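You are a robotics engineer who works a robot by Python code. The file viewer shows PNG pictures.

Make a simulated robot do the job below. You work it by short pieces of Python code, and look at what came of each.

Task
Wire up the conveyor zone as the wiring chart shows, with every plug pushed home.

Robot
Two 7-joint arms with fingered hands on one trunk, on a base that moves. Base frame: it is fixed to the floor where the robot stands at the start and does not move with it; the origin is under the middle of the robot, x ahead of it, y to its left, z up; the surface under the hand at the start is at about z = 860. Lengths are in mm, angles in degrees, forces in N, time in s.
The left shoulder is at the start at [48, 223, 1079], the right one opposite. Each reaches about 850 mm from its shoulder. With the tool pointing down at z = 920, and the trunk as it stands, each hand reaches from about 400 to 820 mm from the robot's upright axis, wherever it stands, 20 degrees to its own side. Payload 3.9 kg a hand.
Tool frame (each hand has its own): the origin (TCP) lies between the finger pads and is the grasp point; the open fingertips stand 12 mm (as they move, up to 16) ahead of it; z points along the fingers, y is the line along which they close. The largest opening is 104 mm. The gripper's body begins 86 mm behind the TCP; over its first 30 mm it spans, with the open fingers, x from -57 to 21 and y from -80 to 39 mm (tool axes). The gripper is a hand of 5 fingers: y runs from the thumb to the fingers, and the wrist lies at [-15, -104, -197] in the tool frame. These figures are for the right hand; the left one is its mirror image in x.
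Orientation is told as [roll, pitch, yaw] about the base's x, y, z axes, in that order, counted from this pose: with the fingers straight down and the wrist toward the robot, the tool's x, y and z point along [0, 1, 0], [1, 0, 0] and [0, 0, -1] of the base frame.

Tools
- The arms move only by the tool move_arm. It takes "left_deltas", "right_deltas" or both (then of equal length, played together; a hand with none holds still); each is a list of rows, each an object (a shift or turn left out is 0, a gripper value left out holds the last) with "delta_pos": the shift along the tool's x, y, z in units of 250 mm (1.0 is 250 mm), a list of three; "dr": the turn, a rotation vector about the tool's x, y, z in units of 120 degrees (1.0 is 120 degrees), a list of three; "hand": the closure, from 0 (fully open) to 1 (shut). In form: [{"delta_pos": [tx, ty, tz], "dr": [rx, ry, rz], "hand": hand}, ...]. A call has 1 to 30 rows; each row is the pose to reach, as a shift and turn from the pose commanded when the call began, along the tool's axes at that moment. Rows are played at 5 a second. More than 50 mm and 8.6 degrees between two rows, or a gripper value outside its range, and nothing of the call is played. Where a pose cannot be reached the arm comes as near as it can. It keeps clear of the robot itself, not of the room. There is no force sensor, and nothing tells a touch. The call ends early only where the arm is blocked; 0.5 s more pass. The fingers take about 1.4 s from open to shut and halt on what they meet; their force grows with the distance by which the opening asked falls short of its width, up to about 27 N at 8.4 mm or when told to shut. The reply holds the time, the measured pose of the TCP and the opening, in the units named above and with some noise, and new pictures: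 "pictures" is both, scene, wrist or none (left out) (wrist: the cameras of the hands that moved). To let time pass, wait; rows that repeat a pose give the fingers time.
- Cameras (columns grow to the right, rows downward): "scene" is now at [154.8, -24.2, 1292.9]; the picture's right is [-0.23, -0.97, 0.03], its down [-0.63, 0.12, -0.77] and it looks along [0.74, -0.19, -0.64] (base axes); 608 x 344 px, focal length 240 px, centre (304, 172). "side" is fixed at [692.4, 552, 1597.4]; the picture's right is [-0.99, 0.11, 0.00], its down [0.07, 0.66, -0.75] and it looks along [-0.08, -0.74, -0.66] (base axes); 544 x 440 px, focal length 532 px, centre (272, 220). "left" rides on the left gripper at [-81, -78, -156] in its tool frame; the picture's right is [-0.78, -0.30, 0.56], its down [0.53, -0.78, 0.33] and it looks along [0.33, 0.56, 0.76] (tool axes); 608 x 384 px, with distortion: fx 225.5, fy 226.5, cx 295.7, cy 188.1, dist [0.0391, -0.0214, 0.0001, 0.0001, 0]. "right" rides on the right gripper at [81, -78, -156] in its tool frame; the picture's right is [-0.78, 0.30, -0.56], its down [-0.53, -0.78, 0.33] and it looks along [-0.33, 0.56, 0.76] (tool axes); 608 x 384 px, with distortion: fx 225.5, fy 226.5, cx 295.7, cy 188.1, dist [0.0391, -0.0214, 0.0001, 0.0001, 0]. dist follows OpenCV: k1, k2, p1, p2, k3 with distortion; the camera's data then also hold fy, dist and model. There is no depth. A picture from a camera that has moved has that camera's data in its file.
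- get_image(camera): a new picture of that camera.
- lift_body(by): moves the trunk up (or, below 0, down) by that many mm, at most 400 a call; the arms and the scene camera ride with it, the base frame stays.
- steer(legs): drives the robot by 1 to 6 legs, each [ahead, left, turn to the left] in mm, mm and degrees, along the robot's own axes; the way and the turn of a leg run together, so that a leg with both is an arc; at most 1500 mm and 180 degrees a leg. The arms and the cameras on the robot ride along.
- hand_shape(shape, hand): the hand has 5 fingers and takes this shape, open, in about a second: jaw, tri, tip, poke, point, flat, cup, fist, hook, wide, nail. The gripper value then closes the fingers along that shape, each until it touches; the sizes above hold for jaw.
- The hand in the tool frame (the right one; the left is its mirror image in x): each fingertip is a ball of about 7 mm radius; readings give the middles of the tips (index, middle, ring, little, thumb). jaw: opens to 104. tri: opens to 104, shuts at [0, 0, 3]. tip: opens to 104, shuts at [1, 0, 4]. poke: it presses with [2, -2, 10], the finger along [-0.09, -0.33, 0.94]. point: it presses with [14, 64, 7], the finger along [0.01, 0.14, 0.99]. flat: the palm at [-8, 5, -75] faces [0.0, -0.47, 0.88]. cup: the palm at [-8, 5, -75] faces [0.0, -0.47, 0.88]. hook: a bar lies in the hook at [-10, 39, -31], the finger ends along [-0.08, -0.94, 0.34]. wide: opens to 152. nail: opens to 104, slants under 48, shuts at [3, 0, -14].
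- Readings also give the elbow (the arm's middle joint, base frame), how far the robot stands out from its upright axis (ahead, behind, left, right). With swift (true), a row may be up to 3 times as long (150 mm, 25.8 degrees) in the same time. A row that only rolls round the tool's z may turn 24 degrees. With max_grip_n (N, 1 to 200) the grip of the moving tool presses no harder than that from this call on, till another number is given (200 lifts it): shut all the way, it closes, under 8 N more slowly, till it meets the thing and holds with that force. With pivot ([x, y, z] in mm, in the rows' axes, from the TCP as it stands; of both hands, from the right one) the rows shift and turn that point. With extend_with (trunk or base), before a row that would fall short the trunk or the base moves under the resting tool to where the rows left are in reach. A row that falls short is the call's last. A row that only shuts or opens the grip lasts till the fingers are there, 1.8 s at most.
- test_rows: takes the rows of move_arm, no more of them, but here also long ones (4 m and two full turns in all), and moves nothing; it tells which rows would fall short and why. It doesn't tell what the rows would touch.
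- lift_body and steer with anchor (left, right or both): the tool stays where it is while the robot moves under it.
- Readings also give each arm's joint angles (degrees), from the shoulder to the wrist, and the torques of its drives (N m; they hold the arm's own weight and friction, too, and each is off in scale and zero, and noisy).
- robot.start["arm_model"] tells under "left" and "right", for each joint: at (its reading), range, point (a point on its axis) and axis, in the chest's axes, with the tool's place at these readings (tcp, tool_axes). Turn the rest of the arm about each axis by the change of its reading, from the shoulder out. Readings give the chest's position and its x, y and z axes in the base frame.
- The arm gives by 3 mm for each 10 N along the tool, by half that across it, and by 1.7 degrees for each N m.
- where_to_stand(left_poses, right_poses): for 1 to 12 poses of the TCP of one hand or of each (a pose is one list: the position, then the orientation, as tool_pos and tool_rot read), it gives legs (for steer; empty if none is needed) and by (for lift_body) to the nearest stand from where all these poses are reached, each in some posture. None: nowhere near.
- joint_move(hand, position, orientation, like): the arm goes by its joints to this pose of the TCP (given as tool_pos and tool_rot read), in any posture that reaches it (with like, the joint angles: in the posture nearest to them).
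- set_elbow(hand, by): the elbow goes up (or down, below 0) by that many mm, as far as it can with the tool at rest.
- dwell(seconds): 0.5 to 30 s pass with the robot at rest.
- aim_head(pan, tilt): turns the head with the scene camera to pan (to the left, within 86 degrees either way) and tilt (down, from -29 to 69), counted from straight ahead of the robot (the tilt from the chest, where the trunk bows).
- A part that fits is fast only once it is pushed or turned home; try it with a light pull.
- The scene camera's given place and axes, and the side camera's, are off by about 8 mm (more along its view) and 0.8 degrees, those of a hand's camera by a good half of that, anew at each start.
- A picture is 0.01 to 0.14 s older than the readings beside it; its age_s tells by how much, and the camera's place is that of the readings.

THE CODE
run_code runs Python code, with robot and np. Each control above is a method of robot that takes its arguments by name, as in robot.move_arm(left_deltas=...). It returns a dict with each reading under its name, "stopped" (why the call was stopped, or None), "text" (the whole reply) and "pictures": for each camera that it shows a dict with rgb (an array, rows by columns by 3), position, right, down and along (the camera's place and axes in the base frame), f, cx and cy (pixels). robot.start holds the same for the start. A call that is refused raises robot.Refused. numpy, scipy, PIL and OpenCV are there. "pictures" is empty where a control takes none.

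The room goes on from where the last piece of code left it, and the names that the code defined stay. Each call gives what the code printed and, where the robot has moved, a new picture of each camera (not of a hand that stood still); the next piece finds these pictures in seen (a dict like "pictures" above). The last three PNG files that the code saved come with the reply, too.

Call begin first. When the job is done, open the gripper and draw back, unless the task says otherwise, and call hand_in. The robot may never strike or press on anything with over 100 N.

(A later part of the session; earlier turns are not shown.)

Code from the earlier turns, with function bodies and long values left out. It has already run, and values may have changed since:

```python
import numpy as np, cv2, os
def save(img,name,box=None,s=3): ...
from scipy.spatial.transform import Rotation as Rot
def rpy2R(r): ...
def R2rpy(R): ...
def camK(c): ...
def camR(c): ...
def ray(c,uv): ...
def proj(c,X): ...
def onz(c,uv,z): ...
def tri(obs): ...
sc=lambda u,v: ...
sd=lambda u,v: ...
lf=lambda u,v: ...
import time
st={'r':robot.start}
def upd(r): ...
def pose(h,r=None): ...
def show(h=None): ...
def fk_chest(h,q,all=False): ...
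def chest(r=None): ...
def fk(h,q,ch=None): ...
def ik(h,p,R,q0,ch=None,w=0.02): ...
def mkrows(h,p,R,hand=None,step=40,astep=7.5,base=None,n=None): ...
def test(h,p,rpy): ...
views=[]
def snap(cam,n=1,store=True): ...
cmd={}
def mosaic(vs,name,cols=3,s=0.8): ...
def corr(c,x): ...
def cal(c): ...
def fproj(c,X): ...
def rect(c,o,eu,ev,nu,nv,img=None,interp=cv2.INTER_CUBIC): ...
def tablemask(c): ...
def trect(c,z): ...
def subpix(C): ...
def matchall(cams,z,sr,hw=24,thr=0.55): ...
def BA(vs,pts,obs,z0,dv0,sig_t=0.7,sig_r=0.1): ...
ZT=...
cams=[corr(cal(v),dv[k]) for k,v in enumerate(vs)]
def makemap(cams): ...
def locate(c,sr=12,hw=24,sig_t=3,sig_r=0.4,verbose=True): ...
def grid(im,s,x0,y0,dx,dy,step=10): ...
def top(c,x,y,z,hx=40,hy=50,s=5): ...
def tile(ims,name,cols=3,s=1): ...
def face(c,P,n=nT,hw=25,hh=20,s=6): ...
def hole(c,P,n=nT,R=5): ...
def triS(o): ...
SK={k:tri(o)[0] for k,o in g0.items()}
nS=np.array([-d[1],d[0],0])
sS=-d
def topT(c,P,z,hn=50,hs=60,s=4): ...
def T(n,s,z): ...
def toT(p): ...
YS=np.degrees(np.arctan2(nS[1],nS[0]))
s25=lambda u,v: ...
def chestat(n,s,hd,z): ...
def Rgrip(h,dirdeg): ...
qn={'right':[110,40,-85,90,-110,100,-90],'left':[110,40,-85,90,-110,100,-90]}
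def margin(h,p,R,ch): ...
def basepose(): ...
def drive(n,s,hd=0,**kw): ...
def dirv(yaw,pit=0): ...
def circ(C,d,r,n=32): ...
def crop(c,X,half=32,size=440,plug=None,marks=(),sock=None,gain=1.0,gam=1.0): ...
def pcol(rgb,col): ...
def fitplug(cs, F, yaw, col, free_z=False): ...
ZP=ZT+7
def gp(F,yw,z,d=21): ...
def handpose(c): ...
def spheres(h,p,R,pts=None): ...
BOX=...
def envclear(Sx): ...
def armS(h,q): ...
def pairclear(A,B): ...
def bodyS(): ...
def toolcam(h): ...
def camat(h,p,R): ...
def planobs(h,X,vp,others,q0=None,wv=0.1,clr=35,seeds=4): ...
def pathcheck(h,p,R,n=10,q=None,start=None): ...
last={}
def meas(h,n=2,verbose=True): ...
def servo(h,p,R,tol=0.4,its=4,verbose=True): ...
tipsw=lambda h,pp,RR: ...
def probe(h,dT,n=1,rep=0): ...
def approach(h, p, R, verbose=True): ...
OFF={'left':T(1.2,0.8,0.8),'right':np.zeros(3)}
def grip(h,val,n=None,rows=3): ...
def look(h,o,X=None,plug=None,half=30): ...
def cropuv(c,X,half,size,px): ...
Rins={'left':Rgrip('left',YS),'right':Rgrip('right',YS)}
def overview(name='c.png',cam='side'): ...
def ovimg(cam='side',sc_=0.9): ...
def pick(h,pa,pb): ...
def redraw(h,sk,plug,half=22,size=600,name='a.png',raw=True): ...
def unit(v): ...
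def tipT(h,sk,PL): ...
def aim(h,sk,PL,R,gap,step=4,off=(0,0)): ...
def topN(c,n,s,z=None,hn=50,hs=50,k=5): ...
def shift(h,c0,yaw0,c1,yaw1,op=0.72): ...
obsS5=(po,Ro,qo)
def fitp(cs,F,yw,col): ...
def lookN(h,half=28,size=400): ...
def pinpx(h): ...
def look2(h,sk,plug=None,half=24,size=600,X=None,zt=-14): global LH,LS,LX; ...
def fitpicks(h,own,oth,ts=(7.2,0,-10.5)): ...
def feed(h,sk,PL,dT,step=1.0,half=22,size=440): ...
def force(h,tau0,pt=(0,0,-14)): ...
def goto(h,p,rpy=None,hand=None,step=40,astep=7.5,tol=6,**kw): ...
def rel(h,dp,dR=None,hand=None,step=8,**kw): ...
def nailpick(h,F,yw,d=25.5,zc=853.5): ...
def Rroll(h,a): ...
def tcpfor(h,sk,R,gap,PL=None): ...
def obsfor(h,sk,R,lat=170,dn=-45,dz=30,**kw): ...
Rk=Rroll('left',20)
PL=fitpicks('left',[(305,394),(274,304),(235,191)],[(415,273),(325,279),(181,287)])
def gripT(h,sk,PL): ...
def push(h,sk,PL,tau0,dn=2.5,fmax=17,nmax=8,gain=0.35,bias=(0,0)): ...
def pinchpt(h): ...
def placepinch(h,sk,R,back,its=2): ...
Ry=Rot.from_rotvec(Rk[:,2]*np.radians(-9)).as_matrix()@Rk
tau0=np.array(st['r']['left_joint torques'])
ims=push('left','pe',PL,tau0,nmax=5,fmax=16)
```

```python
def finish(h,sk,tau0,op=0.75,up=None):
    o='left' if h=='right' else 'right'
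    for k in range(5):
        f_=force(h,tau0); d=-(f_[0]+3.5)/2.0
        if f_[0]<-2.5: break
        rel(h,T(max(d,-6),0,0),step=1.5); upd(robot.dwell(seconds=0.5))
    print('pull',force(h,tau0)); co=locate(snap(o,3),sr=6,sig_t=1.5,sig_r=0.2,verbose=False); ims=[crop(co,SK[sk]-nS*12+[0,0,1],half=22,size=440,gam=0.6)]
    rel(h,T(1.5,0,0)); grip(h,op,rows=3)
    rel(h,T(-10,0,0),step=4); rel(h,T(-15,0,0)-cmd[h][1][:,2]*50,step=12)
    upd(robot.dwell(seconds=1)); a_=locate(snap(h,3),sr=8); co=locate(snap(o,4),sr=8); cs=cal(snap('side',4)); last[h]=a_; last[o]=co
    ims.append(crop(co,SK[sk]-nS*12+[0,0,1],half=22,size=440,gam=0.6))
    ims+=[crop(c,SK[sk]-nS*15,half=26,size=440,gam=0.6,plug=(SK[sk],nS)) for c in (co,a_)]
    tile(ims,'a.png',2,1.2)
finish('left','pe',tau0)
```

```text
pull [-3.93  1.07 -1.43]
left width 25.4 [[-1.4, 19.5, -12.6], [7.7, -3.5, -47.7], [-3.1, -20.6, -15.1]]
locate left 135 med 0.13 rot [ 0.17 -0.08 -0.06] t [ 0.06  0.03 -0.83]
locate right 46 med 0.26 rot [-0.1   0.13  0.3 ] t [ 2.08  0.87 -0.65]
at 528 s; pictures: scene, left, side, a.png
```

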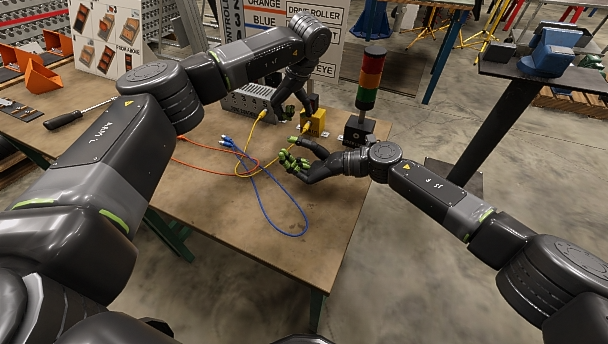

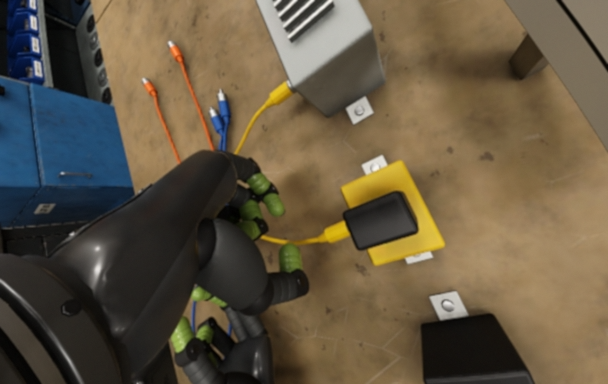

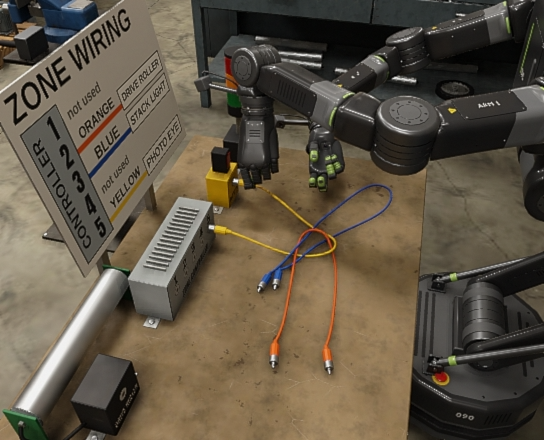

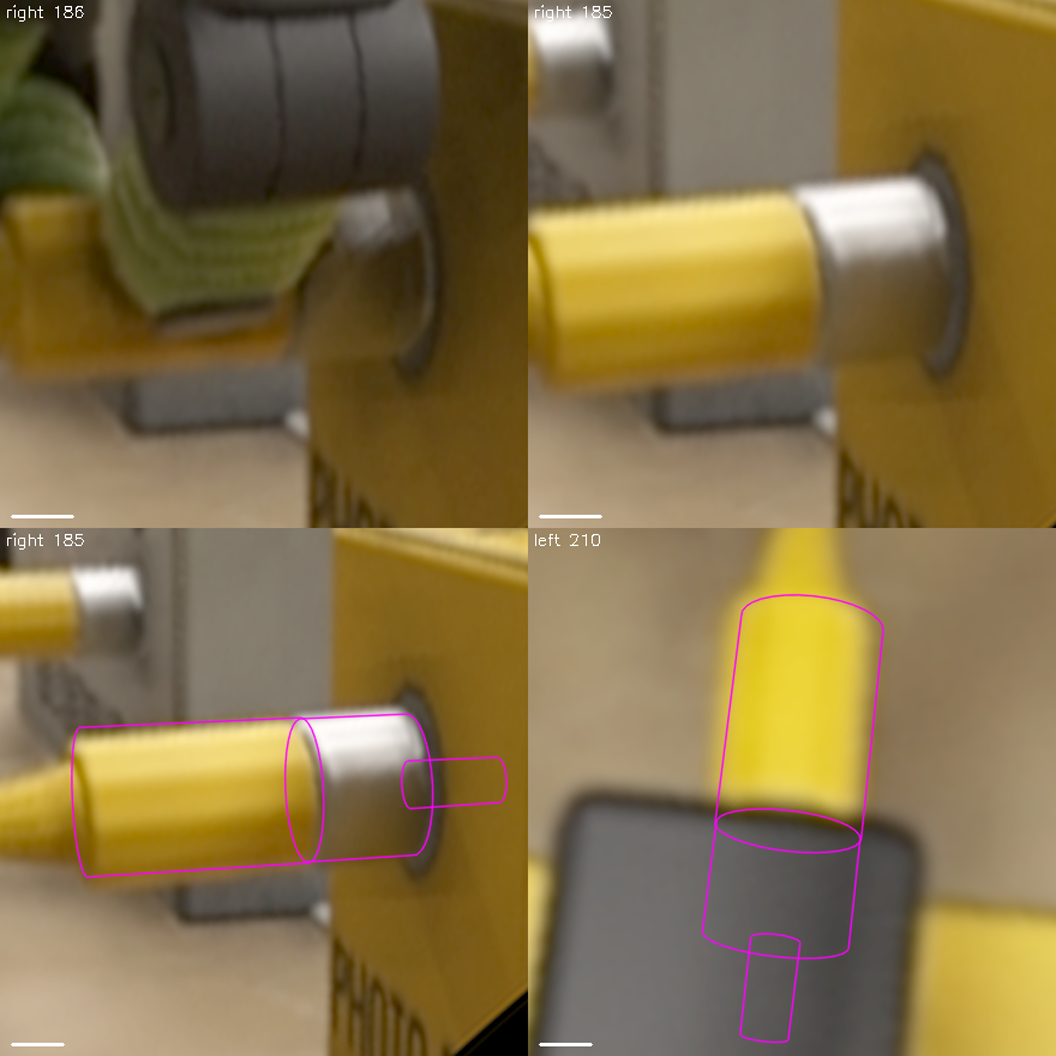

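```python
goto('right',cmd['right'][0]+T(-40,-300,90))
goto('left',T(600,-60,1090),[0,0,YS+50]); goto('left',T(560,-20,1120),[0,0,YS+10])
pathcheck('right',T(560,-620,1120),rpy2R([0,0,YS-10]))
goto('right',T(560,-620,1120),[0,0,YS-10]); show()
r=upd(robot.hand_shape(shape='tri',hand='left')); grip('left',0.9,200,2)
drive(80,-360); drive(80,120); drive(122,120)
r=upd(robot.aim_head(pan=-5,tilt=48)); show()
cc=locate(snap('scene',4)); cs=cal(snap('side',4))
tile([grid(rect(c,T(760,330,ZT+4),-sS/1.4,-nS/1.4,880,560),1,330,760,-1/1.4,-1/1.4,50) for c in (cc,cs)],'a.png',2)
```

```text
path ikerr 0.0 env [191. 216. 241. 266. 291. 312. 333. 349. 364. 382.] arm [316. 316. 316. 316. 316. 316. 316. 316. 316. 316.] q [ 116.   61.  -85.  118. -102.   92. -115.]
left [516.1, -213.4, 1119.7] [0.2, 0.1, -10.5] w 25.3 q [122.2, 73.0, -92.0, 116.0, -100.5, 87.3, -128.0] elb [289.8, 74.6, 1213.7]
right [308.1, -773.9, 1120.5] [-0.2, 0.3, -30.6] w 30.8 q [113.8, 60.3, -82.4, 118.6, -102.7, 93.5, -114.5] elb [-16.5, -910.7, 1227.1]
left width 12.2 [[-9.1, 12.6, 4.1], [8.6, 12.3, 4.5], [-0.3, -13.1, 1.2]]
base [  76.72 -359.62    0.  ] -0.4920250140152689
base [ 83.22 123.9    0.  ] 0.2079749859847304
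base [121.62 120.47   0.  ] 0.00797498598473112
left [687.3, 237.6, 1119.3] [0.2, 0.1, -10.1] w 12.3 q [122.0, 72.9, -92.0, 116.0, -100.6, 87.3, -127.9] elb [454.7, 520.6, 1213.2]
right [482.6, -324.2, 1120.2] [-0.1, -0.2, -30.2] w 30.8 q [113.7, 60.6, -82.3, 119.0, -102.9, 93.1, -114.3] elb [154.6, -462.9, 1221.5]
locate scene 275 med 0.06 rot [-0.    0.    0.02] t [ 0.51 -0.69 -0.16]
at 549 s; pictures: scene, right, left, side, a.png
```

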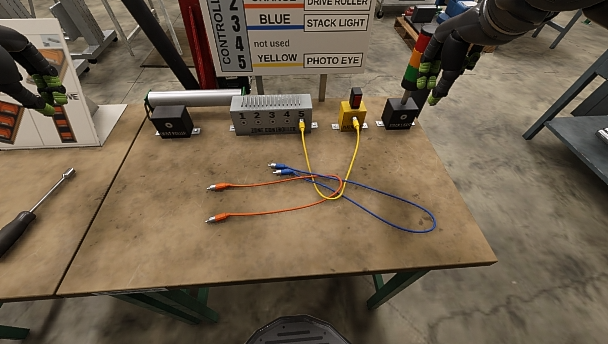

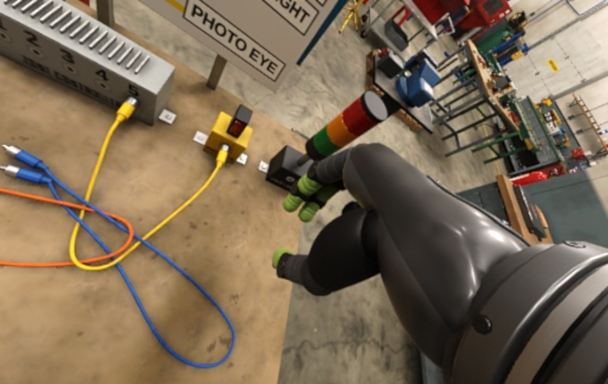

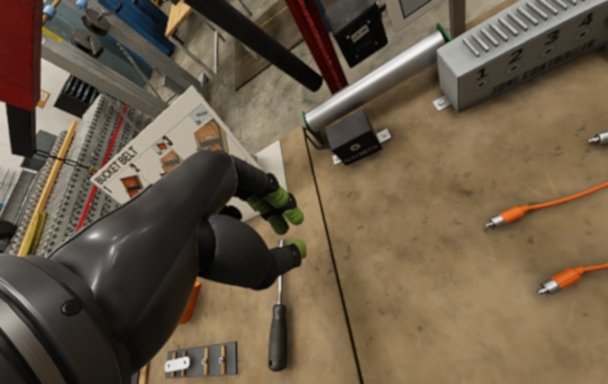

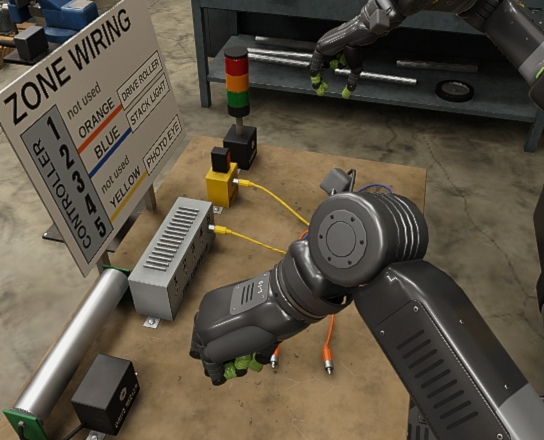

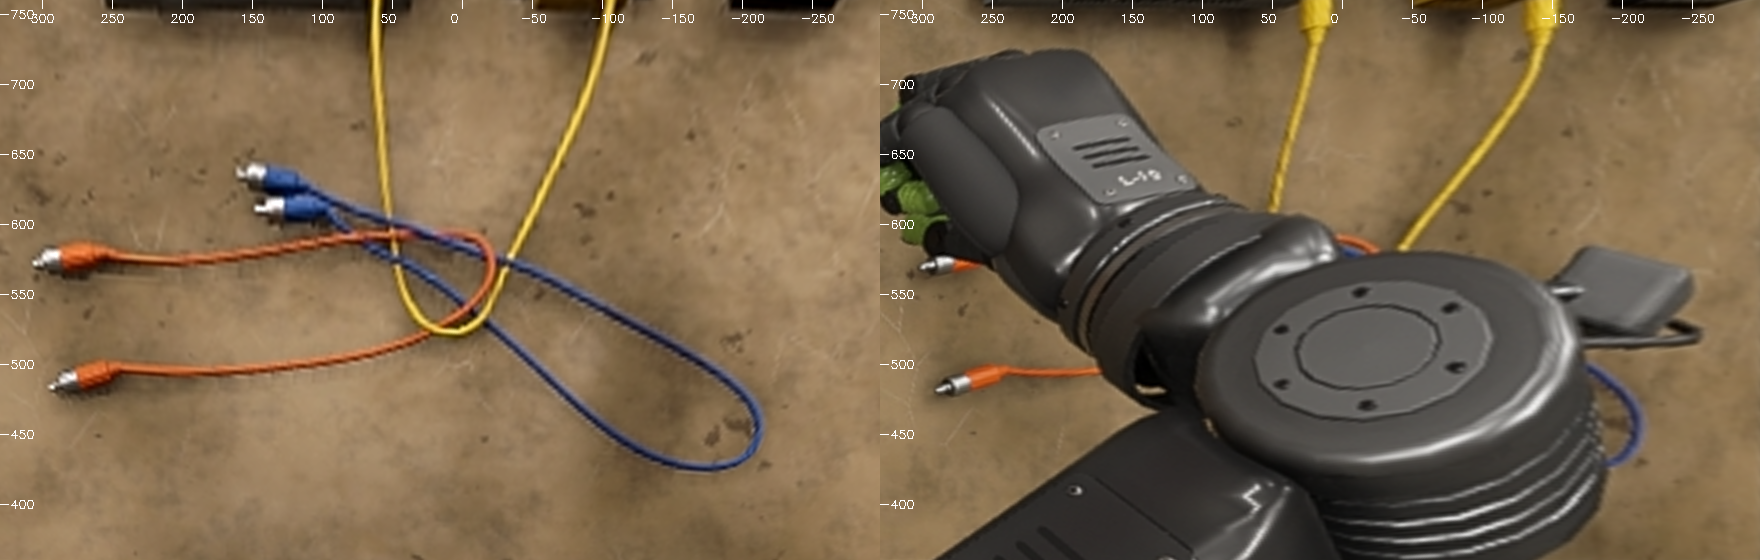

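```python
goto('left',T(520,480,1120),[0,0,YS+10])
pathcheck('right',T(625,120,1000),Rgrip('right',YS+75))
goto('right',T(610,100,1060),Rgrip('right',YS+75),hand=0.76); goto('right',T(615,100,945))
pp,RR=meas('right',3); cr=last['right']; cs=cal(snap('side',3)); cc=locate(snap('scene',3)); show('right')
tile([topN(c,620,120,hn=45,hs=50,k=5) for c in (cr,cs,cc)],'a.png',3)
```

```text
path ikerr 0.0 env [164. 168. 168. 159. 154. 153. 142. 130. 118. 106.] arm [316. 316. 299. 276. 255. 235. 217. 201. 188. 177.] q [ 101.   14.  -93.   97. -119.   93.  -83.]
locate right 49 med 0.08 rot [ 0.07 -0.03 -0.01] t [-1.12  0.72  0.22]
locate scene 267 med 0.06 rot [-0.01  0.    0.02] t [ 0.63 -0.62 -0.2 ]
right [612.9, -121.6, 944.9] [0.0, 0.1, -35.4] w 26.3 q [98.0, 18.0, -97.9, 102.9, -123.1, 89.6, -78.1] elb [364.1, -335.9, 1182.2]
at 555 s; pictures: scene, right, left, side, a.png
```

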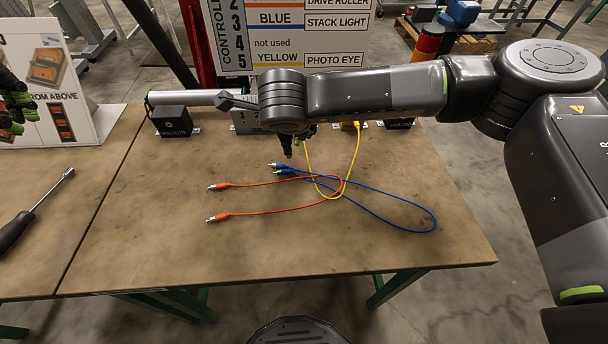

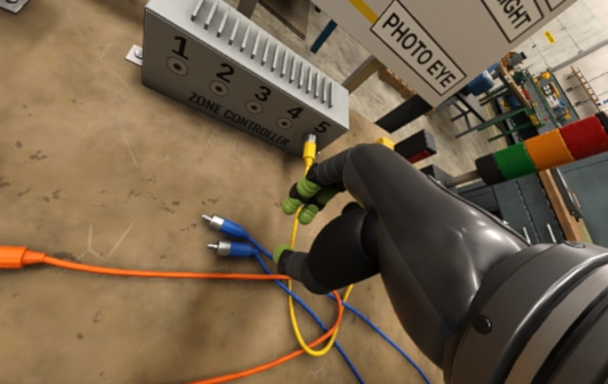

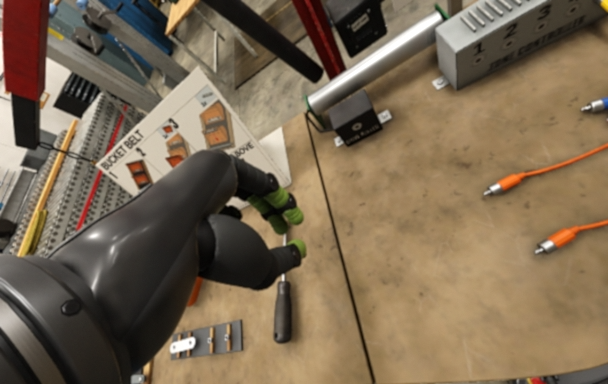

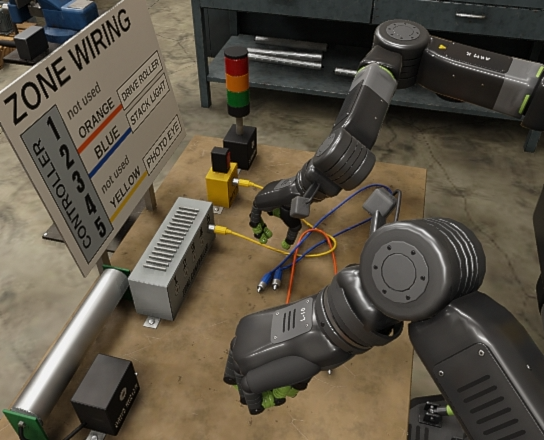

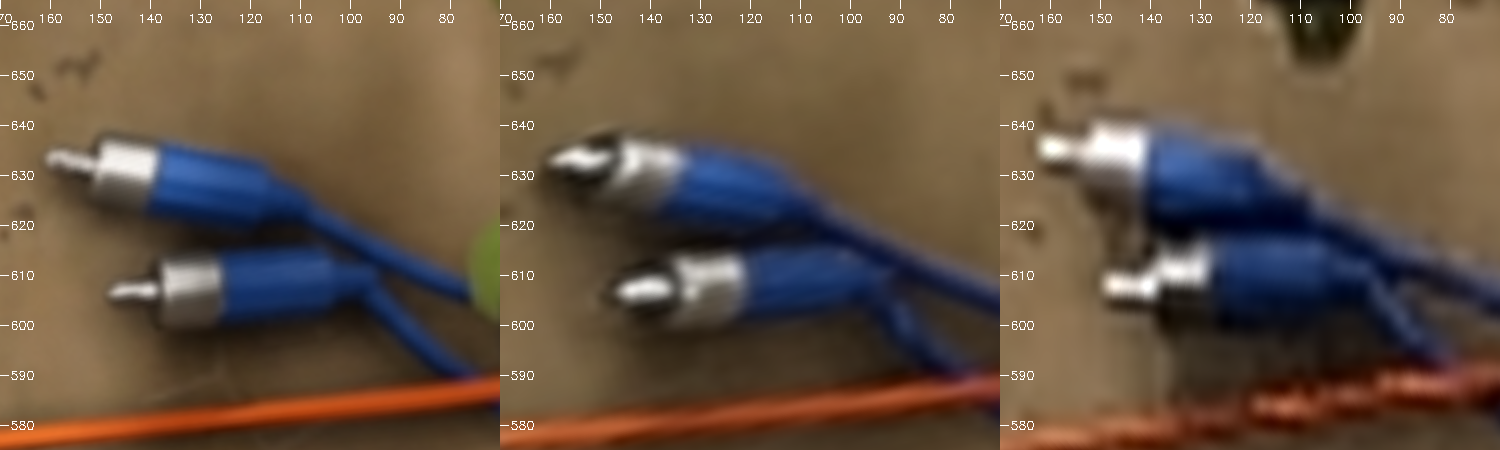

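```python
OFF['right']=T(-0.5,0.5,0)
R_=Rgrip('right',YS+81); p_=T(637,132.5,0)
goto('right',p_+[0,0,915],R_,step=15); pp,RR=approach('right',p_+[0,0,890],R_); e=toT(pp-p_)
goto('right',p_-T(e[0],e[1],0)*.5-OFF['right']+[0,0,872.5],R_,step=2); pp,RR=meas('right',2,False); print(toT(pp))
ims=[crop(last['right'],pp,half=45,size=440)]
grip('right',1,4,4); pp,RR=meas('right',2,False); ims.append(crop(last['right'],pp,half=45,size=440))
tile(ims,'a.png',2)
```

```text
at errT [0.38 0.8  0.23] rot [0.37 0.26 0.22]
[636.67 133.53 873.69]
right width 10.4 [[9.3, 11.2, 4.5], [-8.6, 6.4, 4.2], [0.4, -15.7, 2.4]]
at 562 s; pictures: scene, right, side, a.png
```

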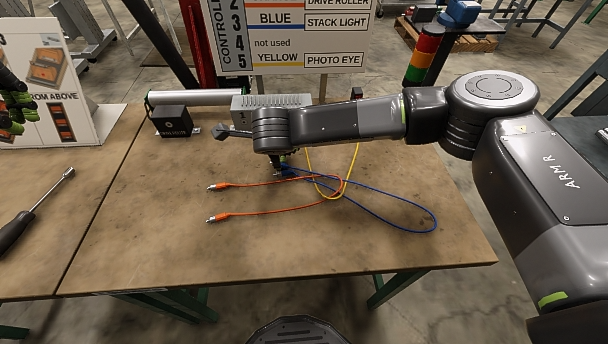

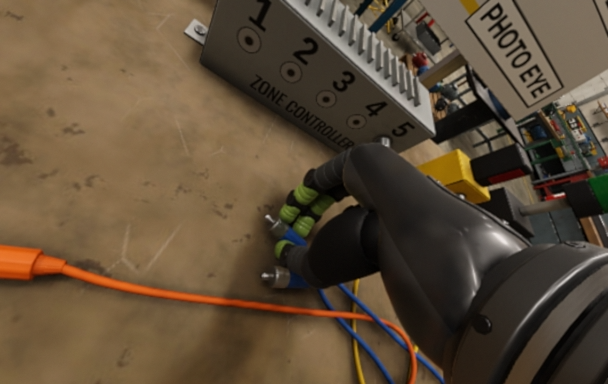

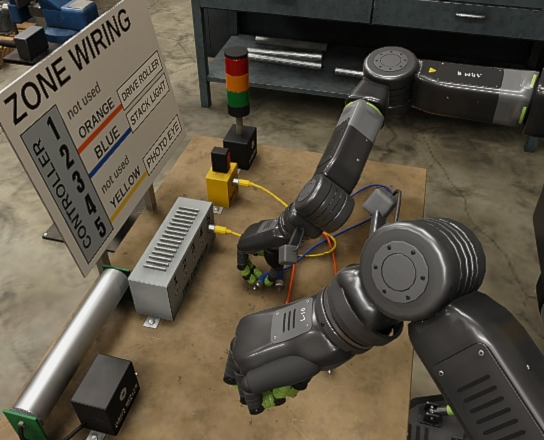

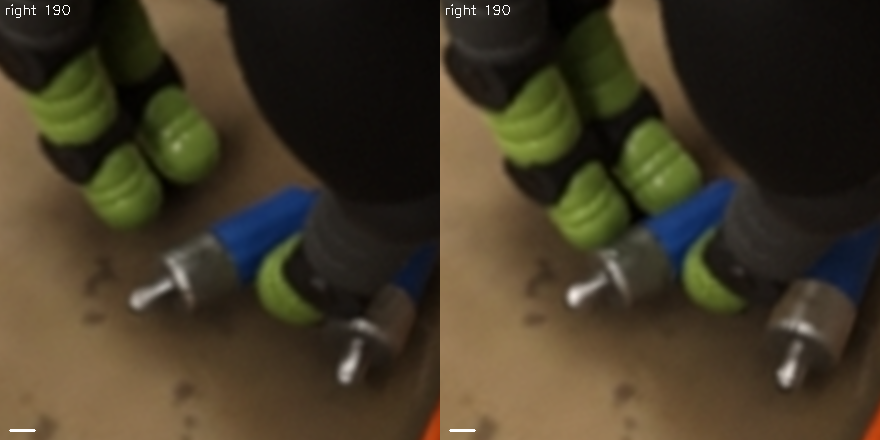

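```python
rel('right',[0,0,4],step=2)
goto('right',T(675,140,877.5),Rgrip('right',YS+55),step=6,astep=4); goto('right',T(675,140,873.5),step=2); upd(robot.dwell(seconds=0.5)); print(st['r']['right_width'])
grip('right',0.72,rows=3); rel('right',T(-10,0,50),step=12)
r=upd(robot.hand_shape(shape='nail',hand='right')); grip('right',0.75,200,3)
pp,RR=meas('right',3); cr=last['right']; cs=cal(snap('side',3)); cc=locate(snap('scene',3))
tile([topN(c,660,140,hn=60,hs=50,k=4) for c in (cr,cs,cc)],'a.png',3)
```

```text
9.1
right width 28.4 [[9.1, 21.1, 4.6], [-9.2, 22.0, 3.5], [-1.0, -23.2, 3.9]]
right width 25.5 [[2.2, 20.0, -13.8], [-9.0, -3.0, -47.1], [2.1, -21.0, -15.0]]
locate right 33 med 0.11 rot [ 0.06 -0.   -0.03] t [ 0.24 -0.01 -1.46]
locate scene 264 med 0.06 rot [-0.01  0.    0.01] t [ 0.58 -0.64 -0.13]
at 573 s; pictures: scene, right, side, a.png
```

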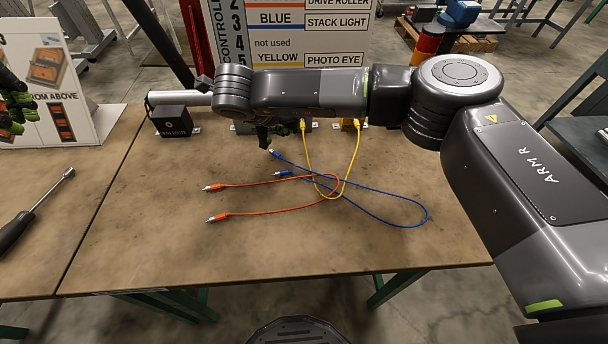

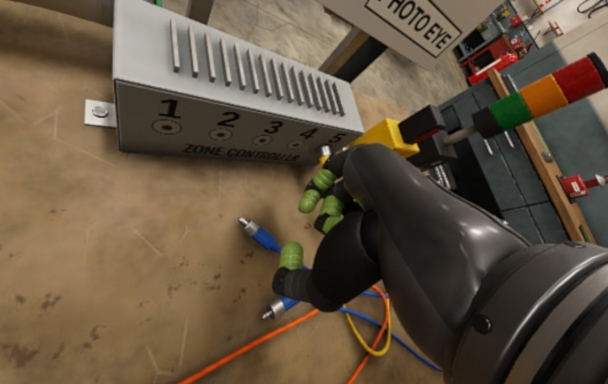

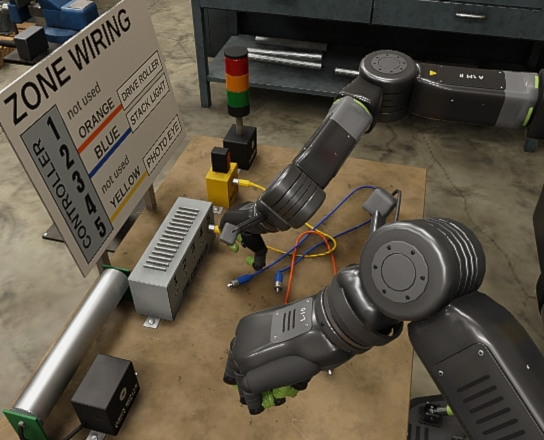

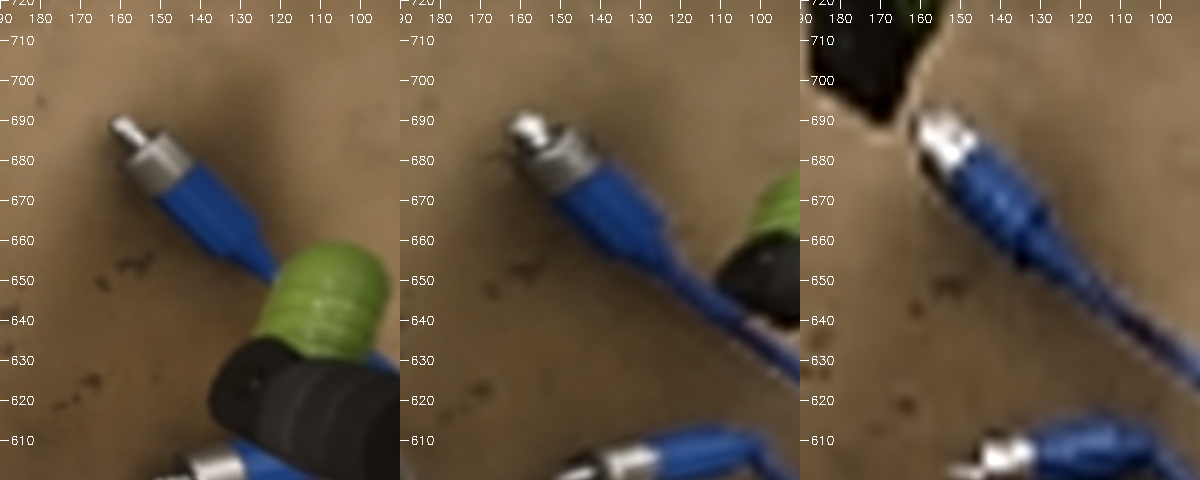

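```python
F,yw=fitp([cr,cs],T(683,154,ZP),YS+45,'b'); print(toT(F),yw-YS)
im0=crop(cr,F-15*dirv(yw),half=35,size=423,plug=(F,dirv(yw)))
im=nailpick('right',F,yw); tile([im0,im],'a.png',2)
rel('right',T(-10,-5,45),step=10)
Rk=Rroll('right',0)
pathcheck('right',T(660,-20,935),Rgrip('right',YS+10))
for a_ in (0,15,30):
    Rk=Rroll('right',a_); q,e=ik('right',tcpfor('right','sl',Rk,-10),Rk,qn['right']); print(a_,q.round(0),round(e,1),envclear(armS('right',q)).round(0))
```

```text
[684.07 155.96 867.8 ] 46.33209401917666
  at errT [0.33 0.68 1.33] rot [ 0.14  0.08 -0.14]
  at errT [-0.52 -0.46  0.35] rot [ 0.07  0.11 -0.2 ]
right width 9.2 [[4.1, 11.6, -14.3], [-9.3, -3.4, -56.2], [3.1, -14.3, -14.8]]
right width 7.2 [[4.0, 9.9, -13.3], [-9.2, -2.4, -58.1], [3.5, -13.2, -15.7]]
path ikerr 0.0 env [43. 45. 48. 50. 52. 54. 56. 59. 61. 63.] arm [208. 216. 224. 233. 243. 253. 264. 275. 287. 300.] q [  95.   16.  -97.   78. -111.  112.  -43.]
0 [  89.   29.  -96.   56. -121.   99.  -63.] 0.0 [ 12.   4.   8.  21.  12.   9.  15.  28.  41.  28.  35.  47.  71. 115. 167. 217. 226. 211. 216. 228. 257. 299.]
15 [  89.   34.  -90.   55. -112.   94.  -69.] 0.0 [ 12.   4.   8.  19.   8.   9.   6.   7.   4. -13.  -3.  10.  59. 116. 174. 222. 226. 211. 216. 230. 258. 299.]
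30 [  87.   37.  -84.   51. -102.   90.  -77.] 0.0 [ 12.   4.   8.  17.   8.   9.   6.   6.  -4. -30. -27.   1.  61. 120. 180. 218. 220. 205. 212. 228. 258. 299.]
at 583 s; pictures: scene, right, side, a.png
```

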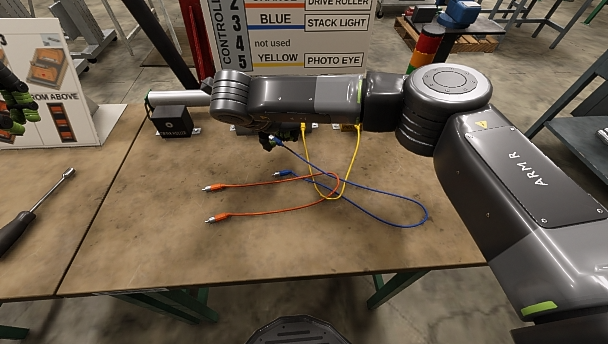

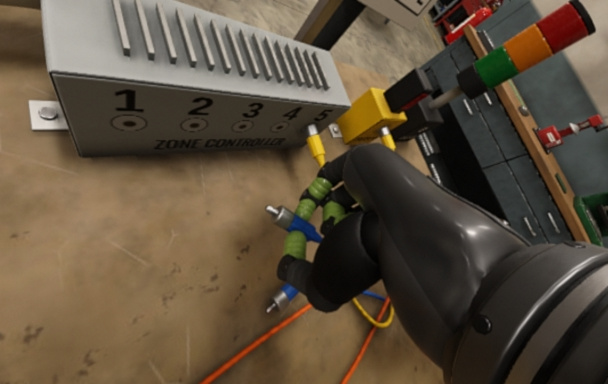

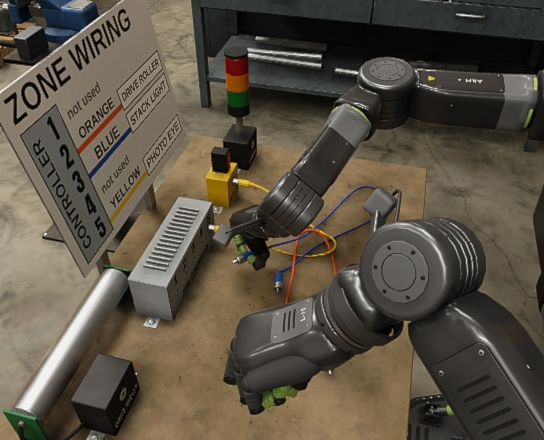

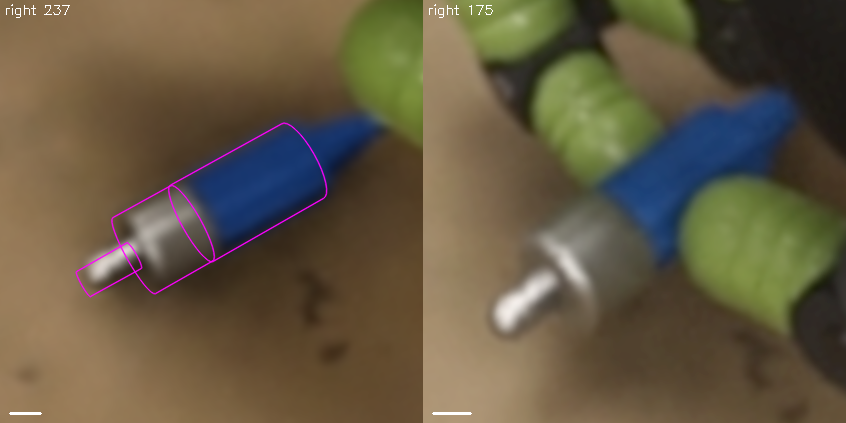

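```python
def ovs(sc_=0.9):
    c=cal(snap('scene',1,store=False)); im=rect(c,T(800,480,ZT),-sS/sc_,-nS/sc_,int(820*sc_),int(470*sc_)); return grid(im,1,480,800,-1/sc_,-1/sc_,50)
goto('left',T(450,560,1120))
ims=[]
goto('right',T(675,80,950),Rgrip('right',YS+28),step=10,astep=4)
goto('right',T(680,0,975),Rgrip('right',YS+12),step=10,astep=4); ims+=[ovimg(),ovs()]
goto('right',T(675,-80,960),Rgrip('right',YS+0),step=10,astep=4); ims+=[ovimg(),ovs()]
tile(ims,'a.png',2); show('right')
```

```text
right [603.8, -310.4, 960.6] [-0.3, -0.1, -110.1] w 7.4 q [107.8, 18.1, -115.0, 73.3, -93.9, 104.0, -40.8] elb [357.1, -335.0, 1229.2]
at 593 s; pictures: scene, right, left, side, a.png
```

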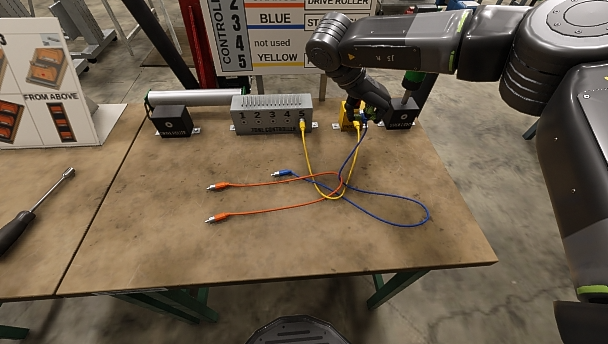

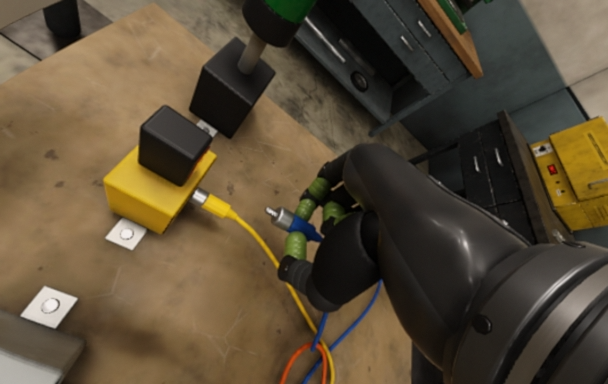

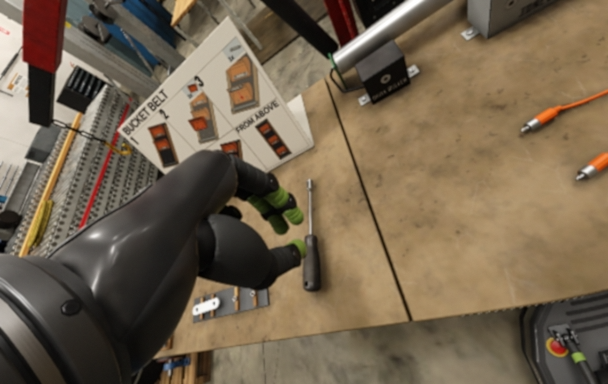

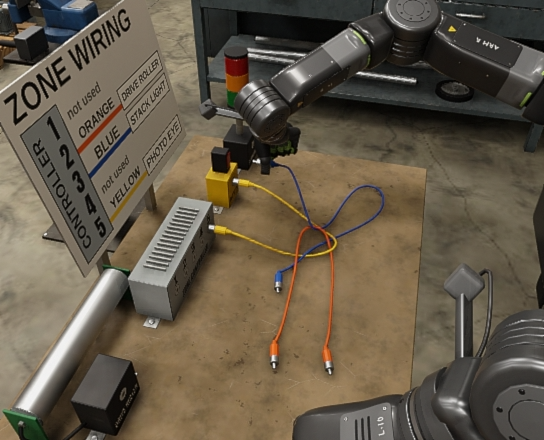

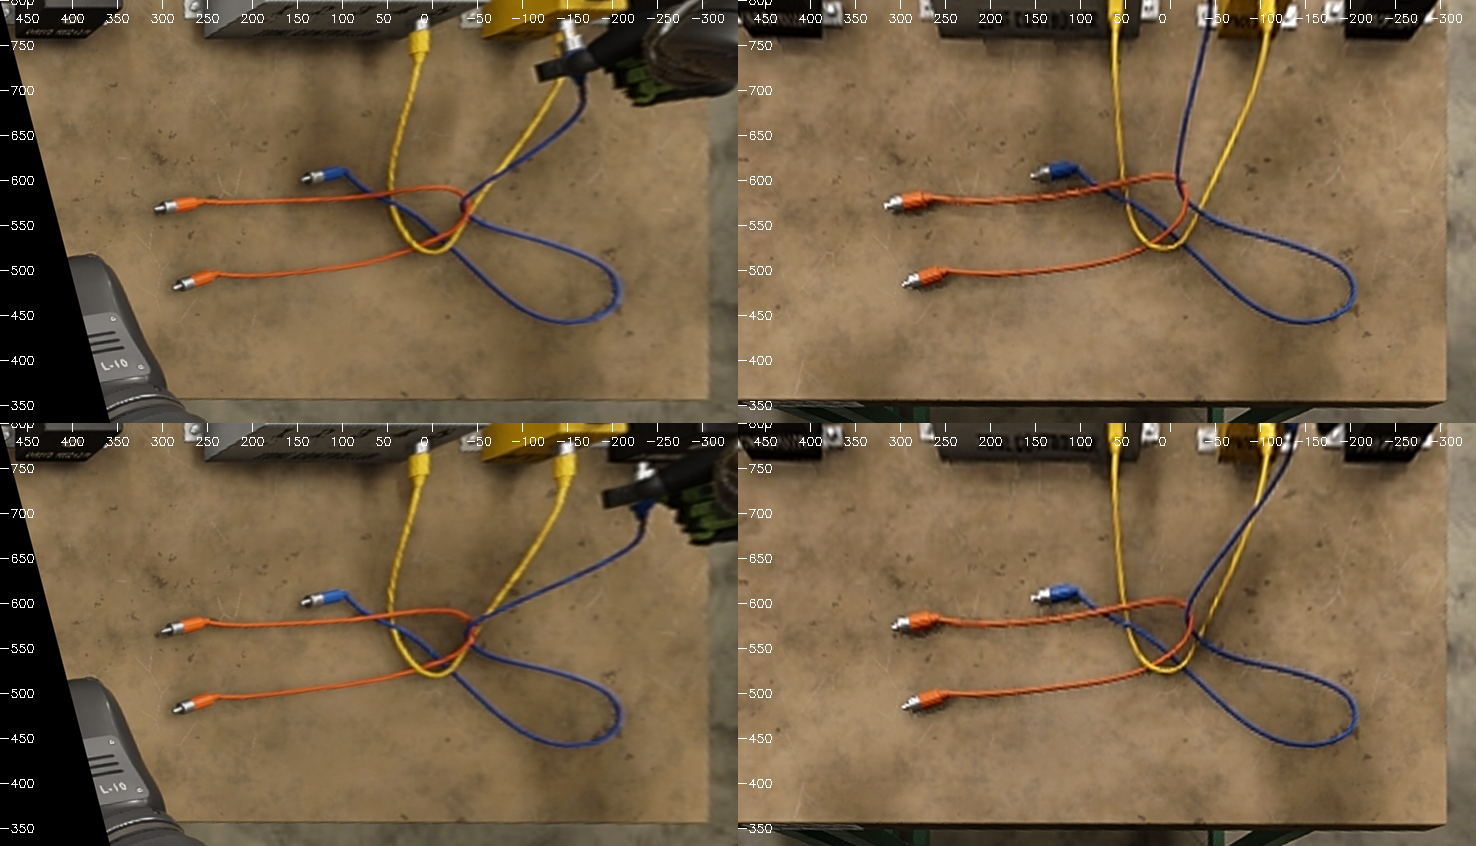

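```python
Rk=Rroll('right',-4); ims=[]
goto('right',T(678,-160,935),Rins['right'],step=8,astep=4); ims+=[ovs()]
goto('right',tcpfor('right','sl',Rk,25),Rk,step=8,astep=4); ims+=[ovs()]
tile(ims,'a.png',2); show('right')
po,Ro,qo=obsfor('right','sl',Rk,clr=32,seeds=6,q0=obsS5[2],dz=45)
pathcheck('left',po,Ro)
```

```text
right [571.3, -458.8, 897.6] [-0.3, -3.8, -110.3] w 6.6 q [102.6, 30.0, -122.7, 69.7, -104.2, 92.5, -50.9] elb [319.9, -387.1, 1199.0]
insert q [ 103.   31. -123.   71. -105.   92.  -50.] 0.0 env [24. 38. 39. 59. 46. 49. 55. 65. 73. 38. 51. 78.]
insert q [  99.   24. -122.   55. -104.   90.  -58.] 0.0 env [12.  4.  8. 21. 13.  9. 20. 36. 51. 27. 44. 56.]
insert q [ 108.   29. -121.   67. -102.   96.  -56.] 0.0 env [43. 37. 41. 50. 36. 34. 41. 53. 67. 38. 46. 72.]
obs q [ 71.  -7. -85.  52. -40.  45. -73.] tcpT [ 575. -183.  958.] rpy [ 153.   69. -147.] camT [696. -33. 966.] dist 210.0 px [503.  70.] env 32.0 arm 41.0 cost 8.8
path ikerr 0.0 env [209. 215. 194. 170. 147. 124. 102.  77.  53.  32.] arm [316. 316. 316. 316. 278. 212. 150.  99.  66.  45.] q [ 69.  -7. -81.  52. -45.  47. -71.]
at 602 s; pictures: scene, right, side, a.png
```

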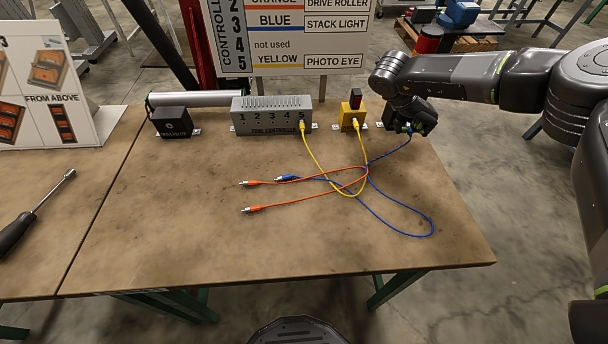

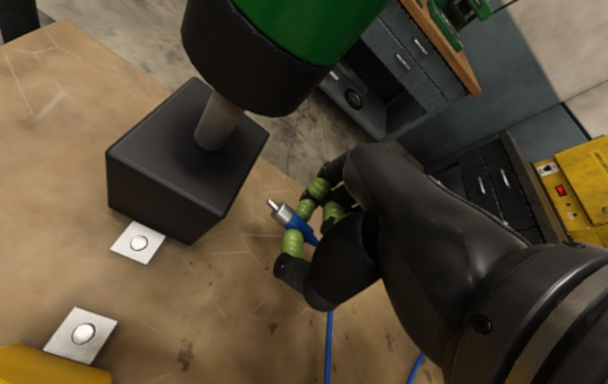

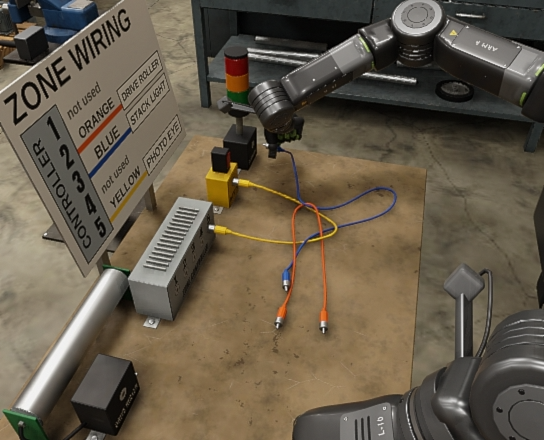

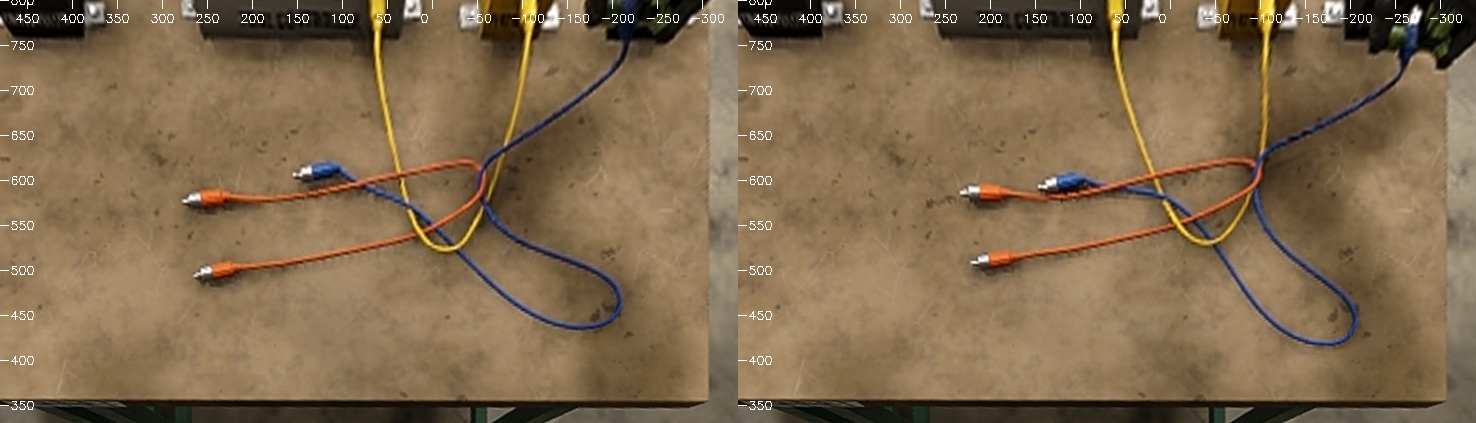

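```python
BOX[0]=(354,900,-307,1400,0,882)
po,Ro,qo=obsfor('right','sl',Rk,clr=32,seeds=3,q0=qo,dz=55)
pathcheck('left',po+[0,0,30]+sS*60,Ro)
goto('left',po+[0,0,30]+sS*60,Ro); goto('left',po,Ro,step=20)
tile(look2('right','sl'),'a.png',2)
```

```text
insert q [ 103.   31. -123.   71. -105.   92.  -50.] 0.0 env [ 3. 17. 18. 39. 46. 49. 55. 65. 73. 38. 51. 78.]
insert q [  99.   24. -122.   55. -104.   90.  -58.] 0.0 env [ 3.  4.  8. 21. 13.  9. 20. 36. 51. 27. 44. 56.]
insert q [ 108.   29. -121.   67. -102.   96.  -56.] 0.0 env [43. 37. 41. 50. 36. 34. 41. 53. 67. 38. 46. 72.]
obs q [ 74.  -4. -87.  62. -50.  37. -54.] tcpT [ 568. -185.  973.] rpy [ 140.   71. -155.] camT [677. -26. 989.] dist 228.0 px [504.  70.] env 31.0 arm 41.0 cost 17.9
path ikerr 0.0 env [210. 203. 187. 168. 150. 131. 114.  97.  78.  61.] arm [316. 316. 316. 316. 303. 239. 178. 123.  75.  44.] q [ 78.   7. -87.  76. -49.  37. -50.]
locate: few right 1
locate left 21 med 0.21 rot [ 0.03  0.06 -0.08] t [ 0.86  0.29 -0.99]
tcp-socket T [-59.05  -2.79 -15.35] rpy [  -0.3   -3.6 -110.3] cmd-true [-1.45  1.81  1.39]
at 610 s; pictures: scene, left, side, a.png
```

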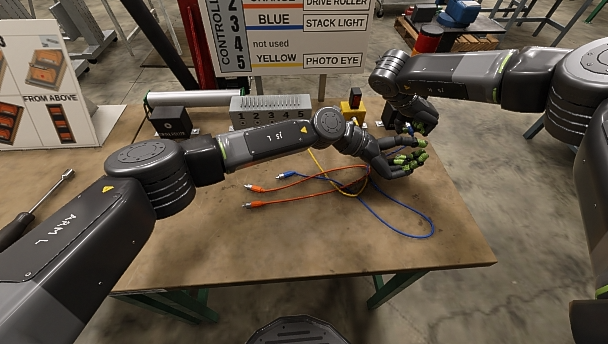

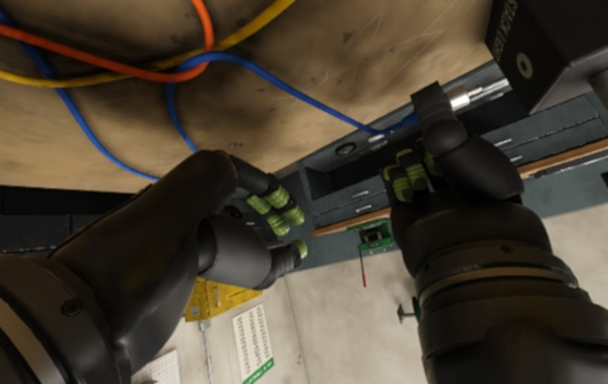

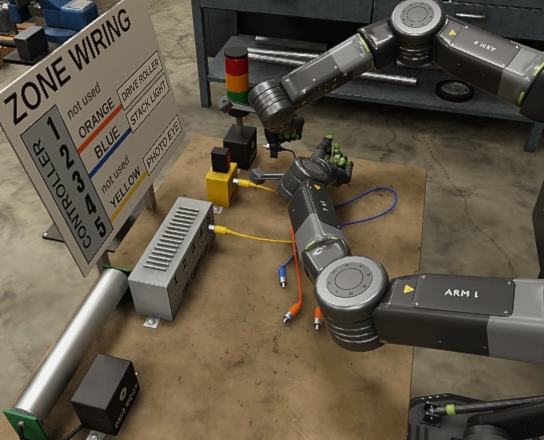

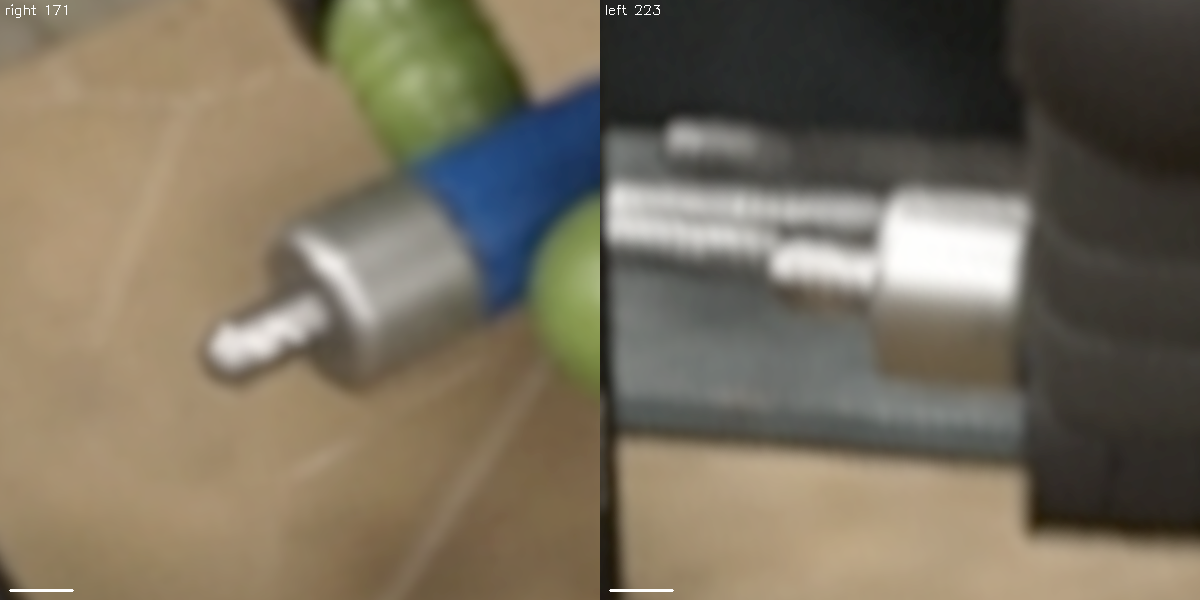

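```python
t0=time.time(); print(len(views))
sel=[]; 
for v in views[29:]:
    if v['cam'] not in('left','right'): continue
    if v['along'][2]>-0.5: continue
    if any(np.linalg.norm(v['position']-u['position'])<25 and v['along']@u['along']>0.99 and v['cam']==u['cam'] for u in sel): continue
    sel.append(v)
print(len(sel))
import io,contextlib
good=[]
for v in sel:
    buf=io.StringIO()
    with contextlib.redirect_stdout(buf): c=locate(v,sr=8,sig_t=1.5,sig_r=0.2)
    w=buf.getvalue().split()
    if w[0]=='locate' and int(w[2])>=30 and float(w[4])<0.2: good.append(c)
print(len(good),time.time()-t0)
OCC=[(755,827,36,255,860,958),(755,817,383,467,860,937),(755,807,-119,-50,860,947),(758,797,-99,-68,940,994),(755,824,-268,-192,860,937),(763,812,-257,-205,930,1132),(864,887,-130,297,980,1290),(828,892,218,502,860,932),(864,890,-60,0,860,990),(864,890,170,230,860,990),(768,812,10,280,860,868),(765,805,-143,-28,860,868),(772,808,-292,-168,860,868),(768,805,360,490,860,868)]
_tablemask=tablemask
def tablemask(c):
    m=_tablemask(c); R=camR(c)
    for b in OCC:
        P=np.array([T(n,s,z) for n in np.linspace(b[0],b[1],3) for s in np.linspace(b[2],b[3],9) for z in np.linspace(b[4],b[5],4)])
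        xc=(P-c['position'])@R; ok=(xc[:,2]>5)&(np.hypot(xc[:,0],xc[:,1])<3.5*xc[:,2])
        if ok.sum()>=3: cv2.fillConvexPoly(m,cv2.convexHull(fproj(c,P[ok]).astype(np.float32)).astype(np.int32),0)
    return m
GX0,GY0,NX,NY=1020,400,800,1020
U,V=np.meshgrid(np.arange(NY),np.arange(NX)); XX=GX0-V; YY=GY0-U
nn=XX*nS[0]+YY*nS[1]; ss=XX*sS[0]+YY*sS[1]
poly=((nn>362)&(nn<890)&(ss>-299)&(ss<535)&~((nn>735)&(nn<760)&(((ss>30)&(ss<260))|((ss>-125)&(ss<-45))|((ss>-272)&(ss<-188))|((ss>378)&(ss<470))))).astype(np.float32)
def makemap(cams):
    acc=np.zeros((NX,NY));W=np.zeros((NX,NY))
    for c in cams:
        G,M=trect(c,ZT); d=np.stack([XX-c['position'][0],YY-c['position'][1],np.full(XX.shape,ZT-c['position'][2])],-1)
        res=np.maximum((d**2).sum(-1)/abs(d[...,2])/c['f'],1.2); w=cv2.GaussianBlur(M,(0,0),3)*M/res**3
        acc+=np.clip(G,-.08,.08)*w;W+=w
    return (acc/(W+1e-9)).astype(np.float32),(W>3e-3).astype(np.float32)
MAP,MAPM=makemap(cams+good); print(time.time()-t0)
save(np.clip(MAP*1800+128,0,255).astype(np.uint8)*MAPM.astype(np.uint8),'b.png',None,1.2)
last['right']=locate(views[last['right']['id']],sr=8,hw=18,sig_t=1.5,sig_r=0.2); last['left']=locate(views[last['left']['id']],sr=8,hw=18,sig_t=1.5,sig_r=0.2)
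```

```text
295
28
23 29.35642671585083
52.22248959541321
locate right 14 med 0.22 rot [0.01 0.06 0.14] t [-0.22  0.25  0.01]
locate left 43 med 0.36 rot [-0.01  0.1  -0.03] t [ 0.8   0.45 -1.11]
at 610 s; pictures: b.png
```

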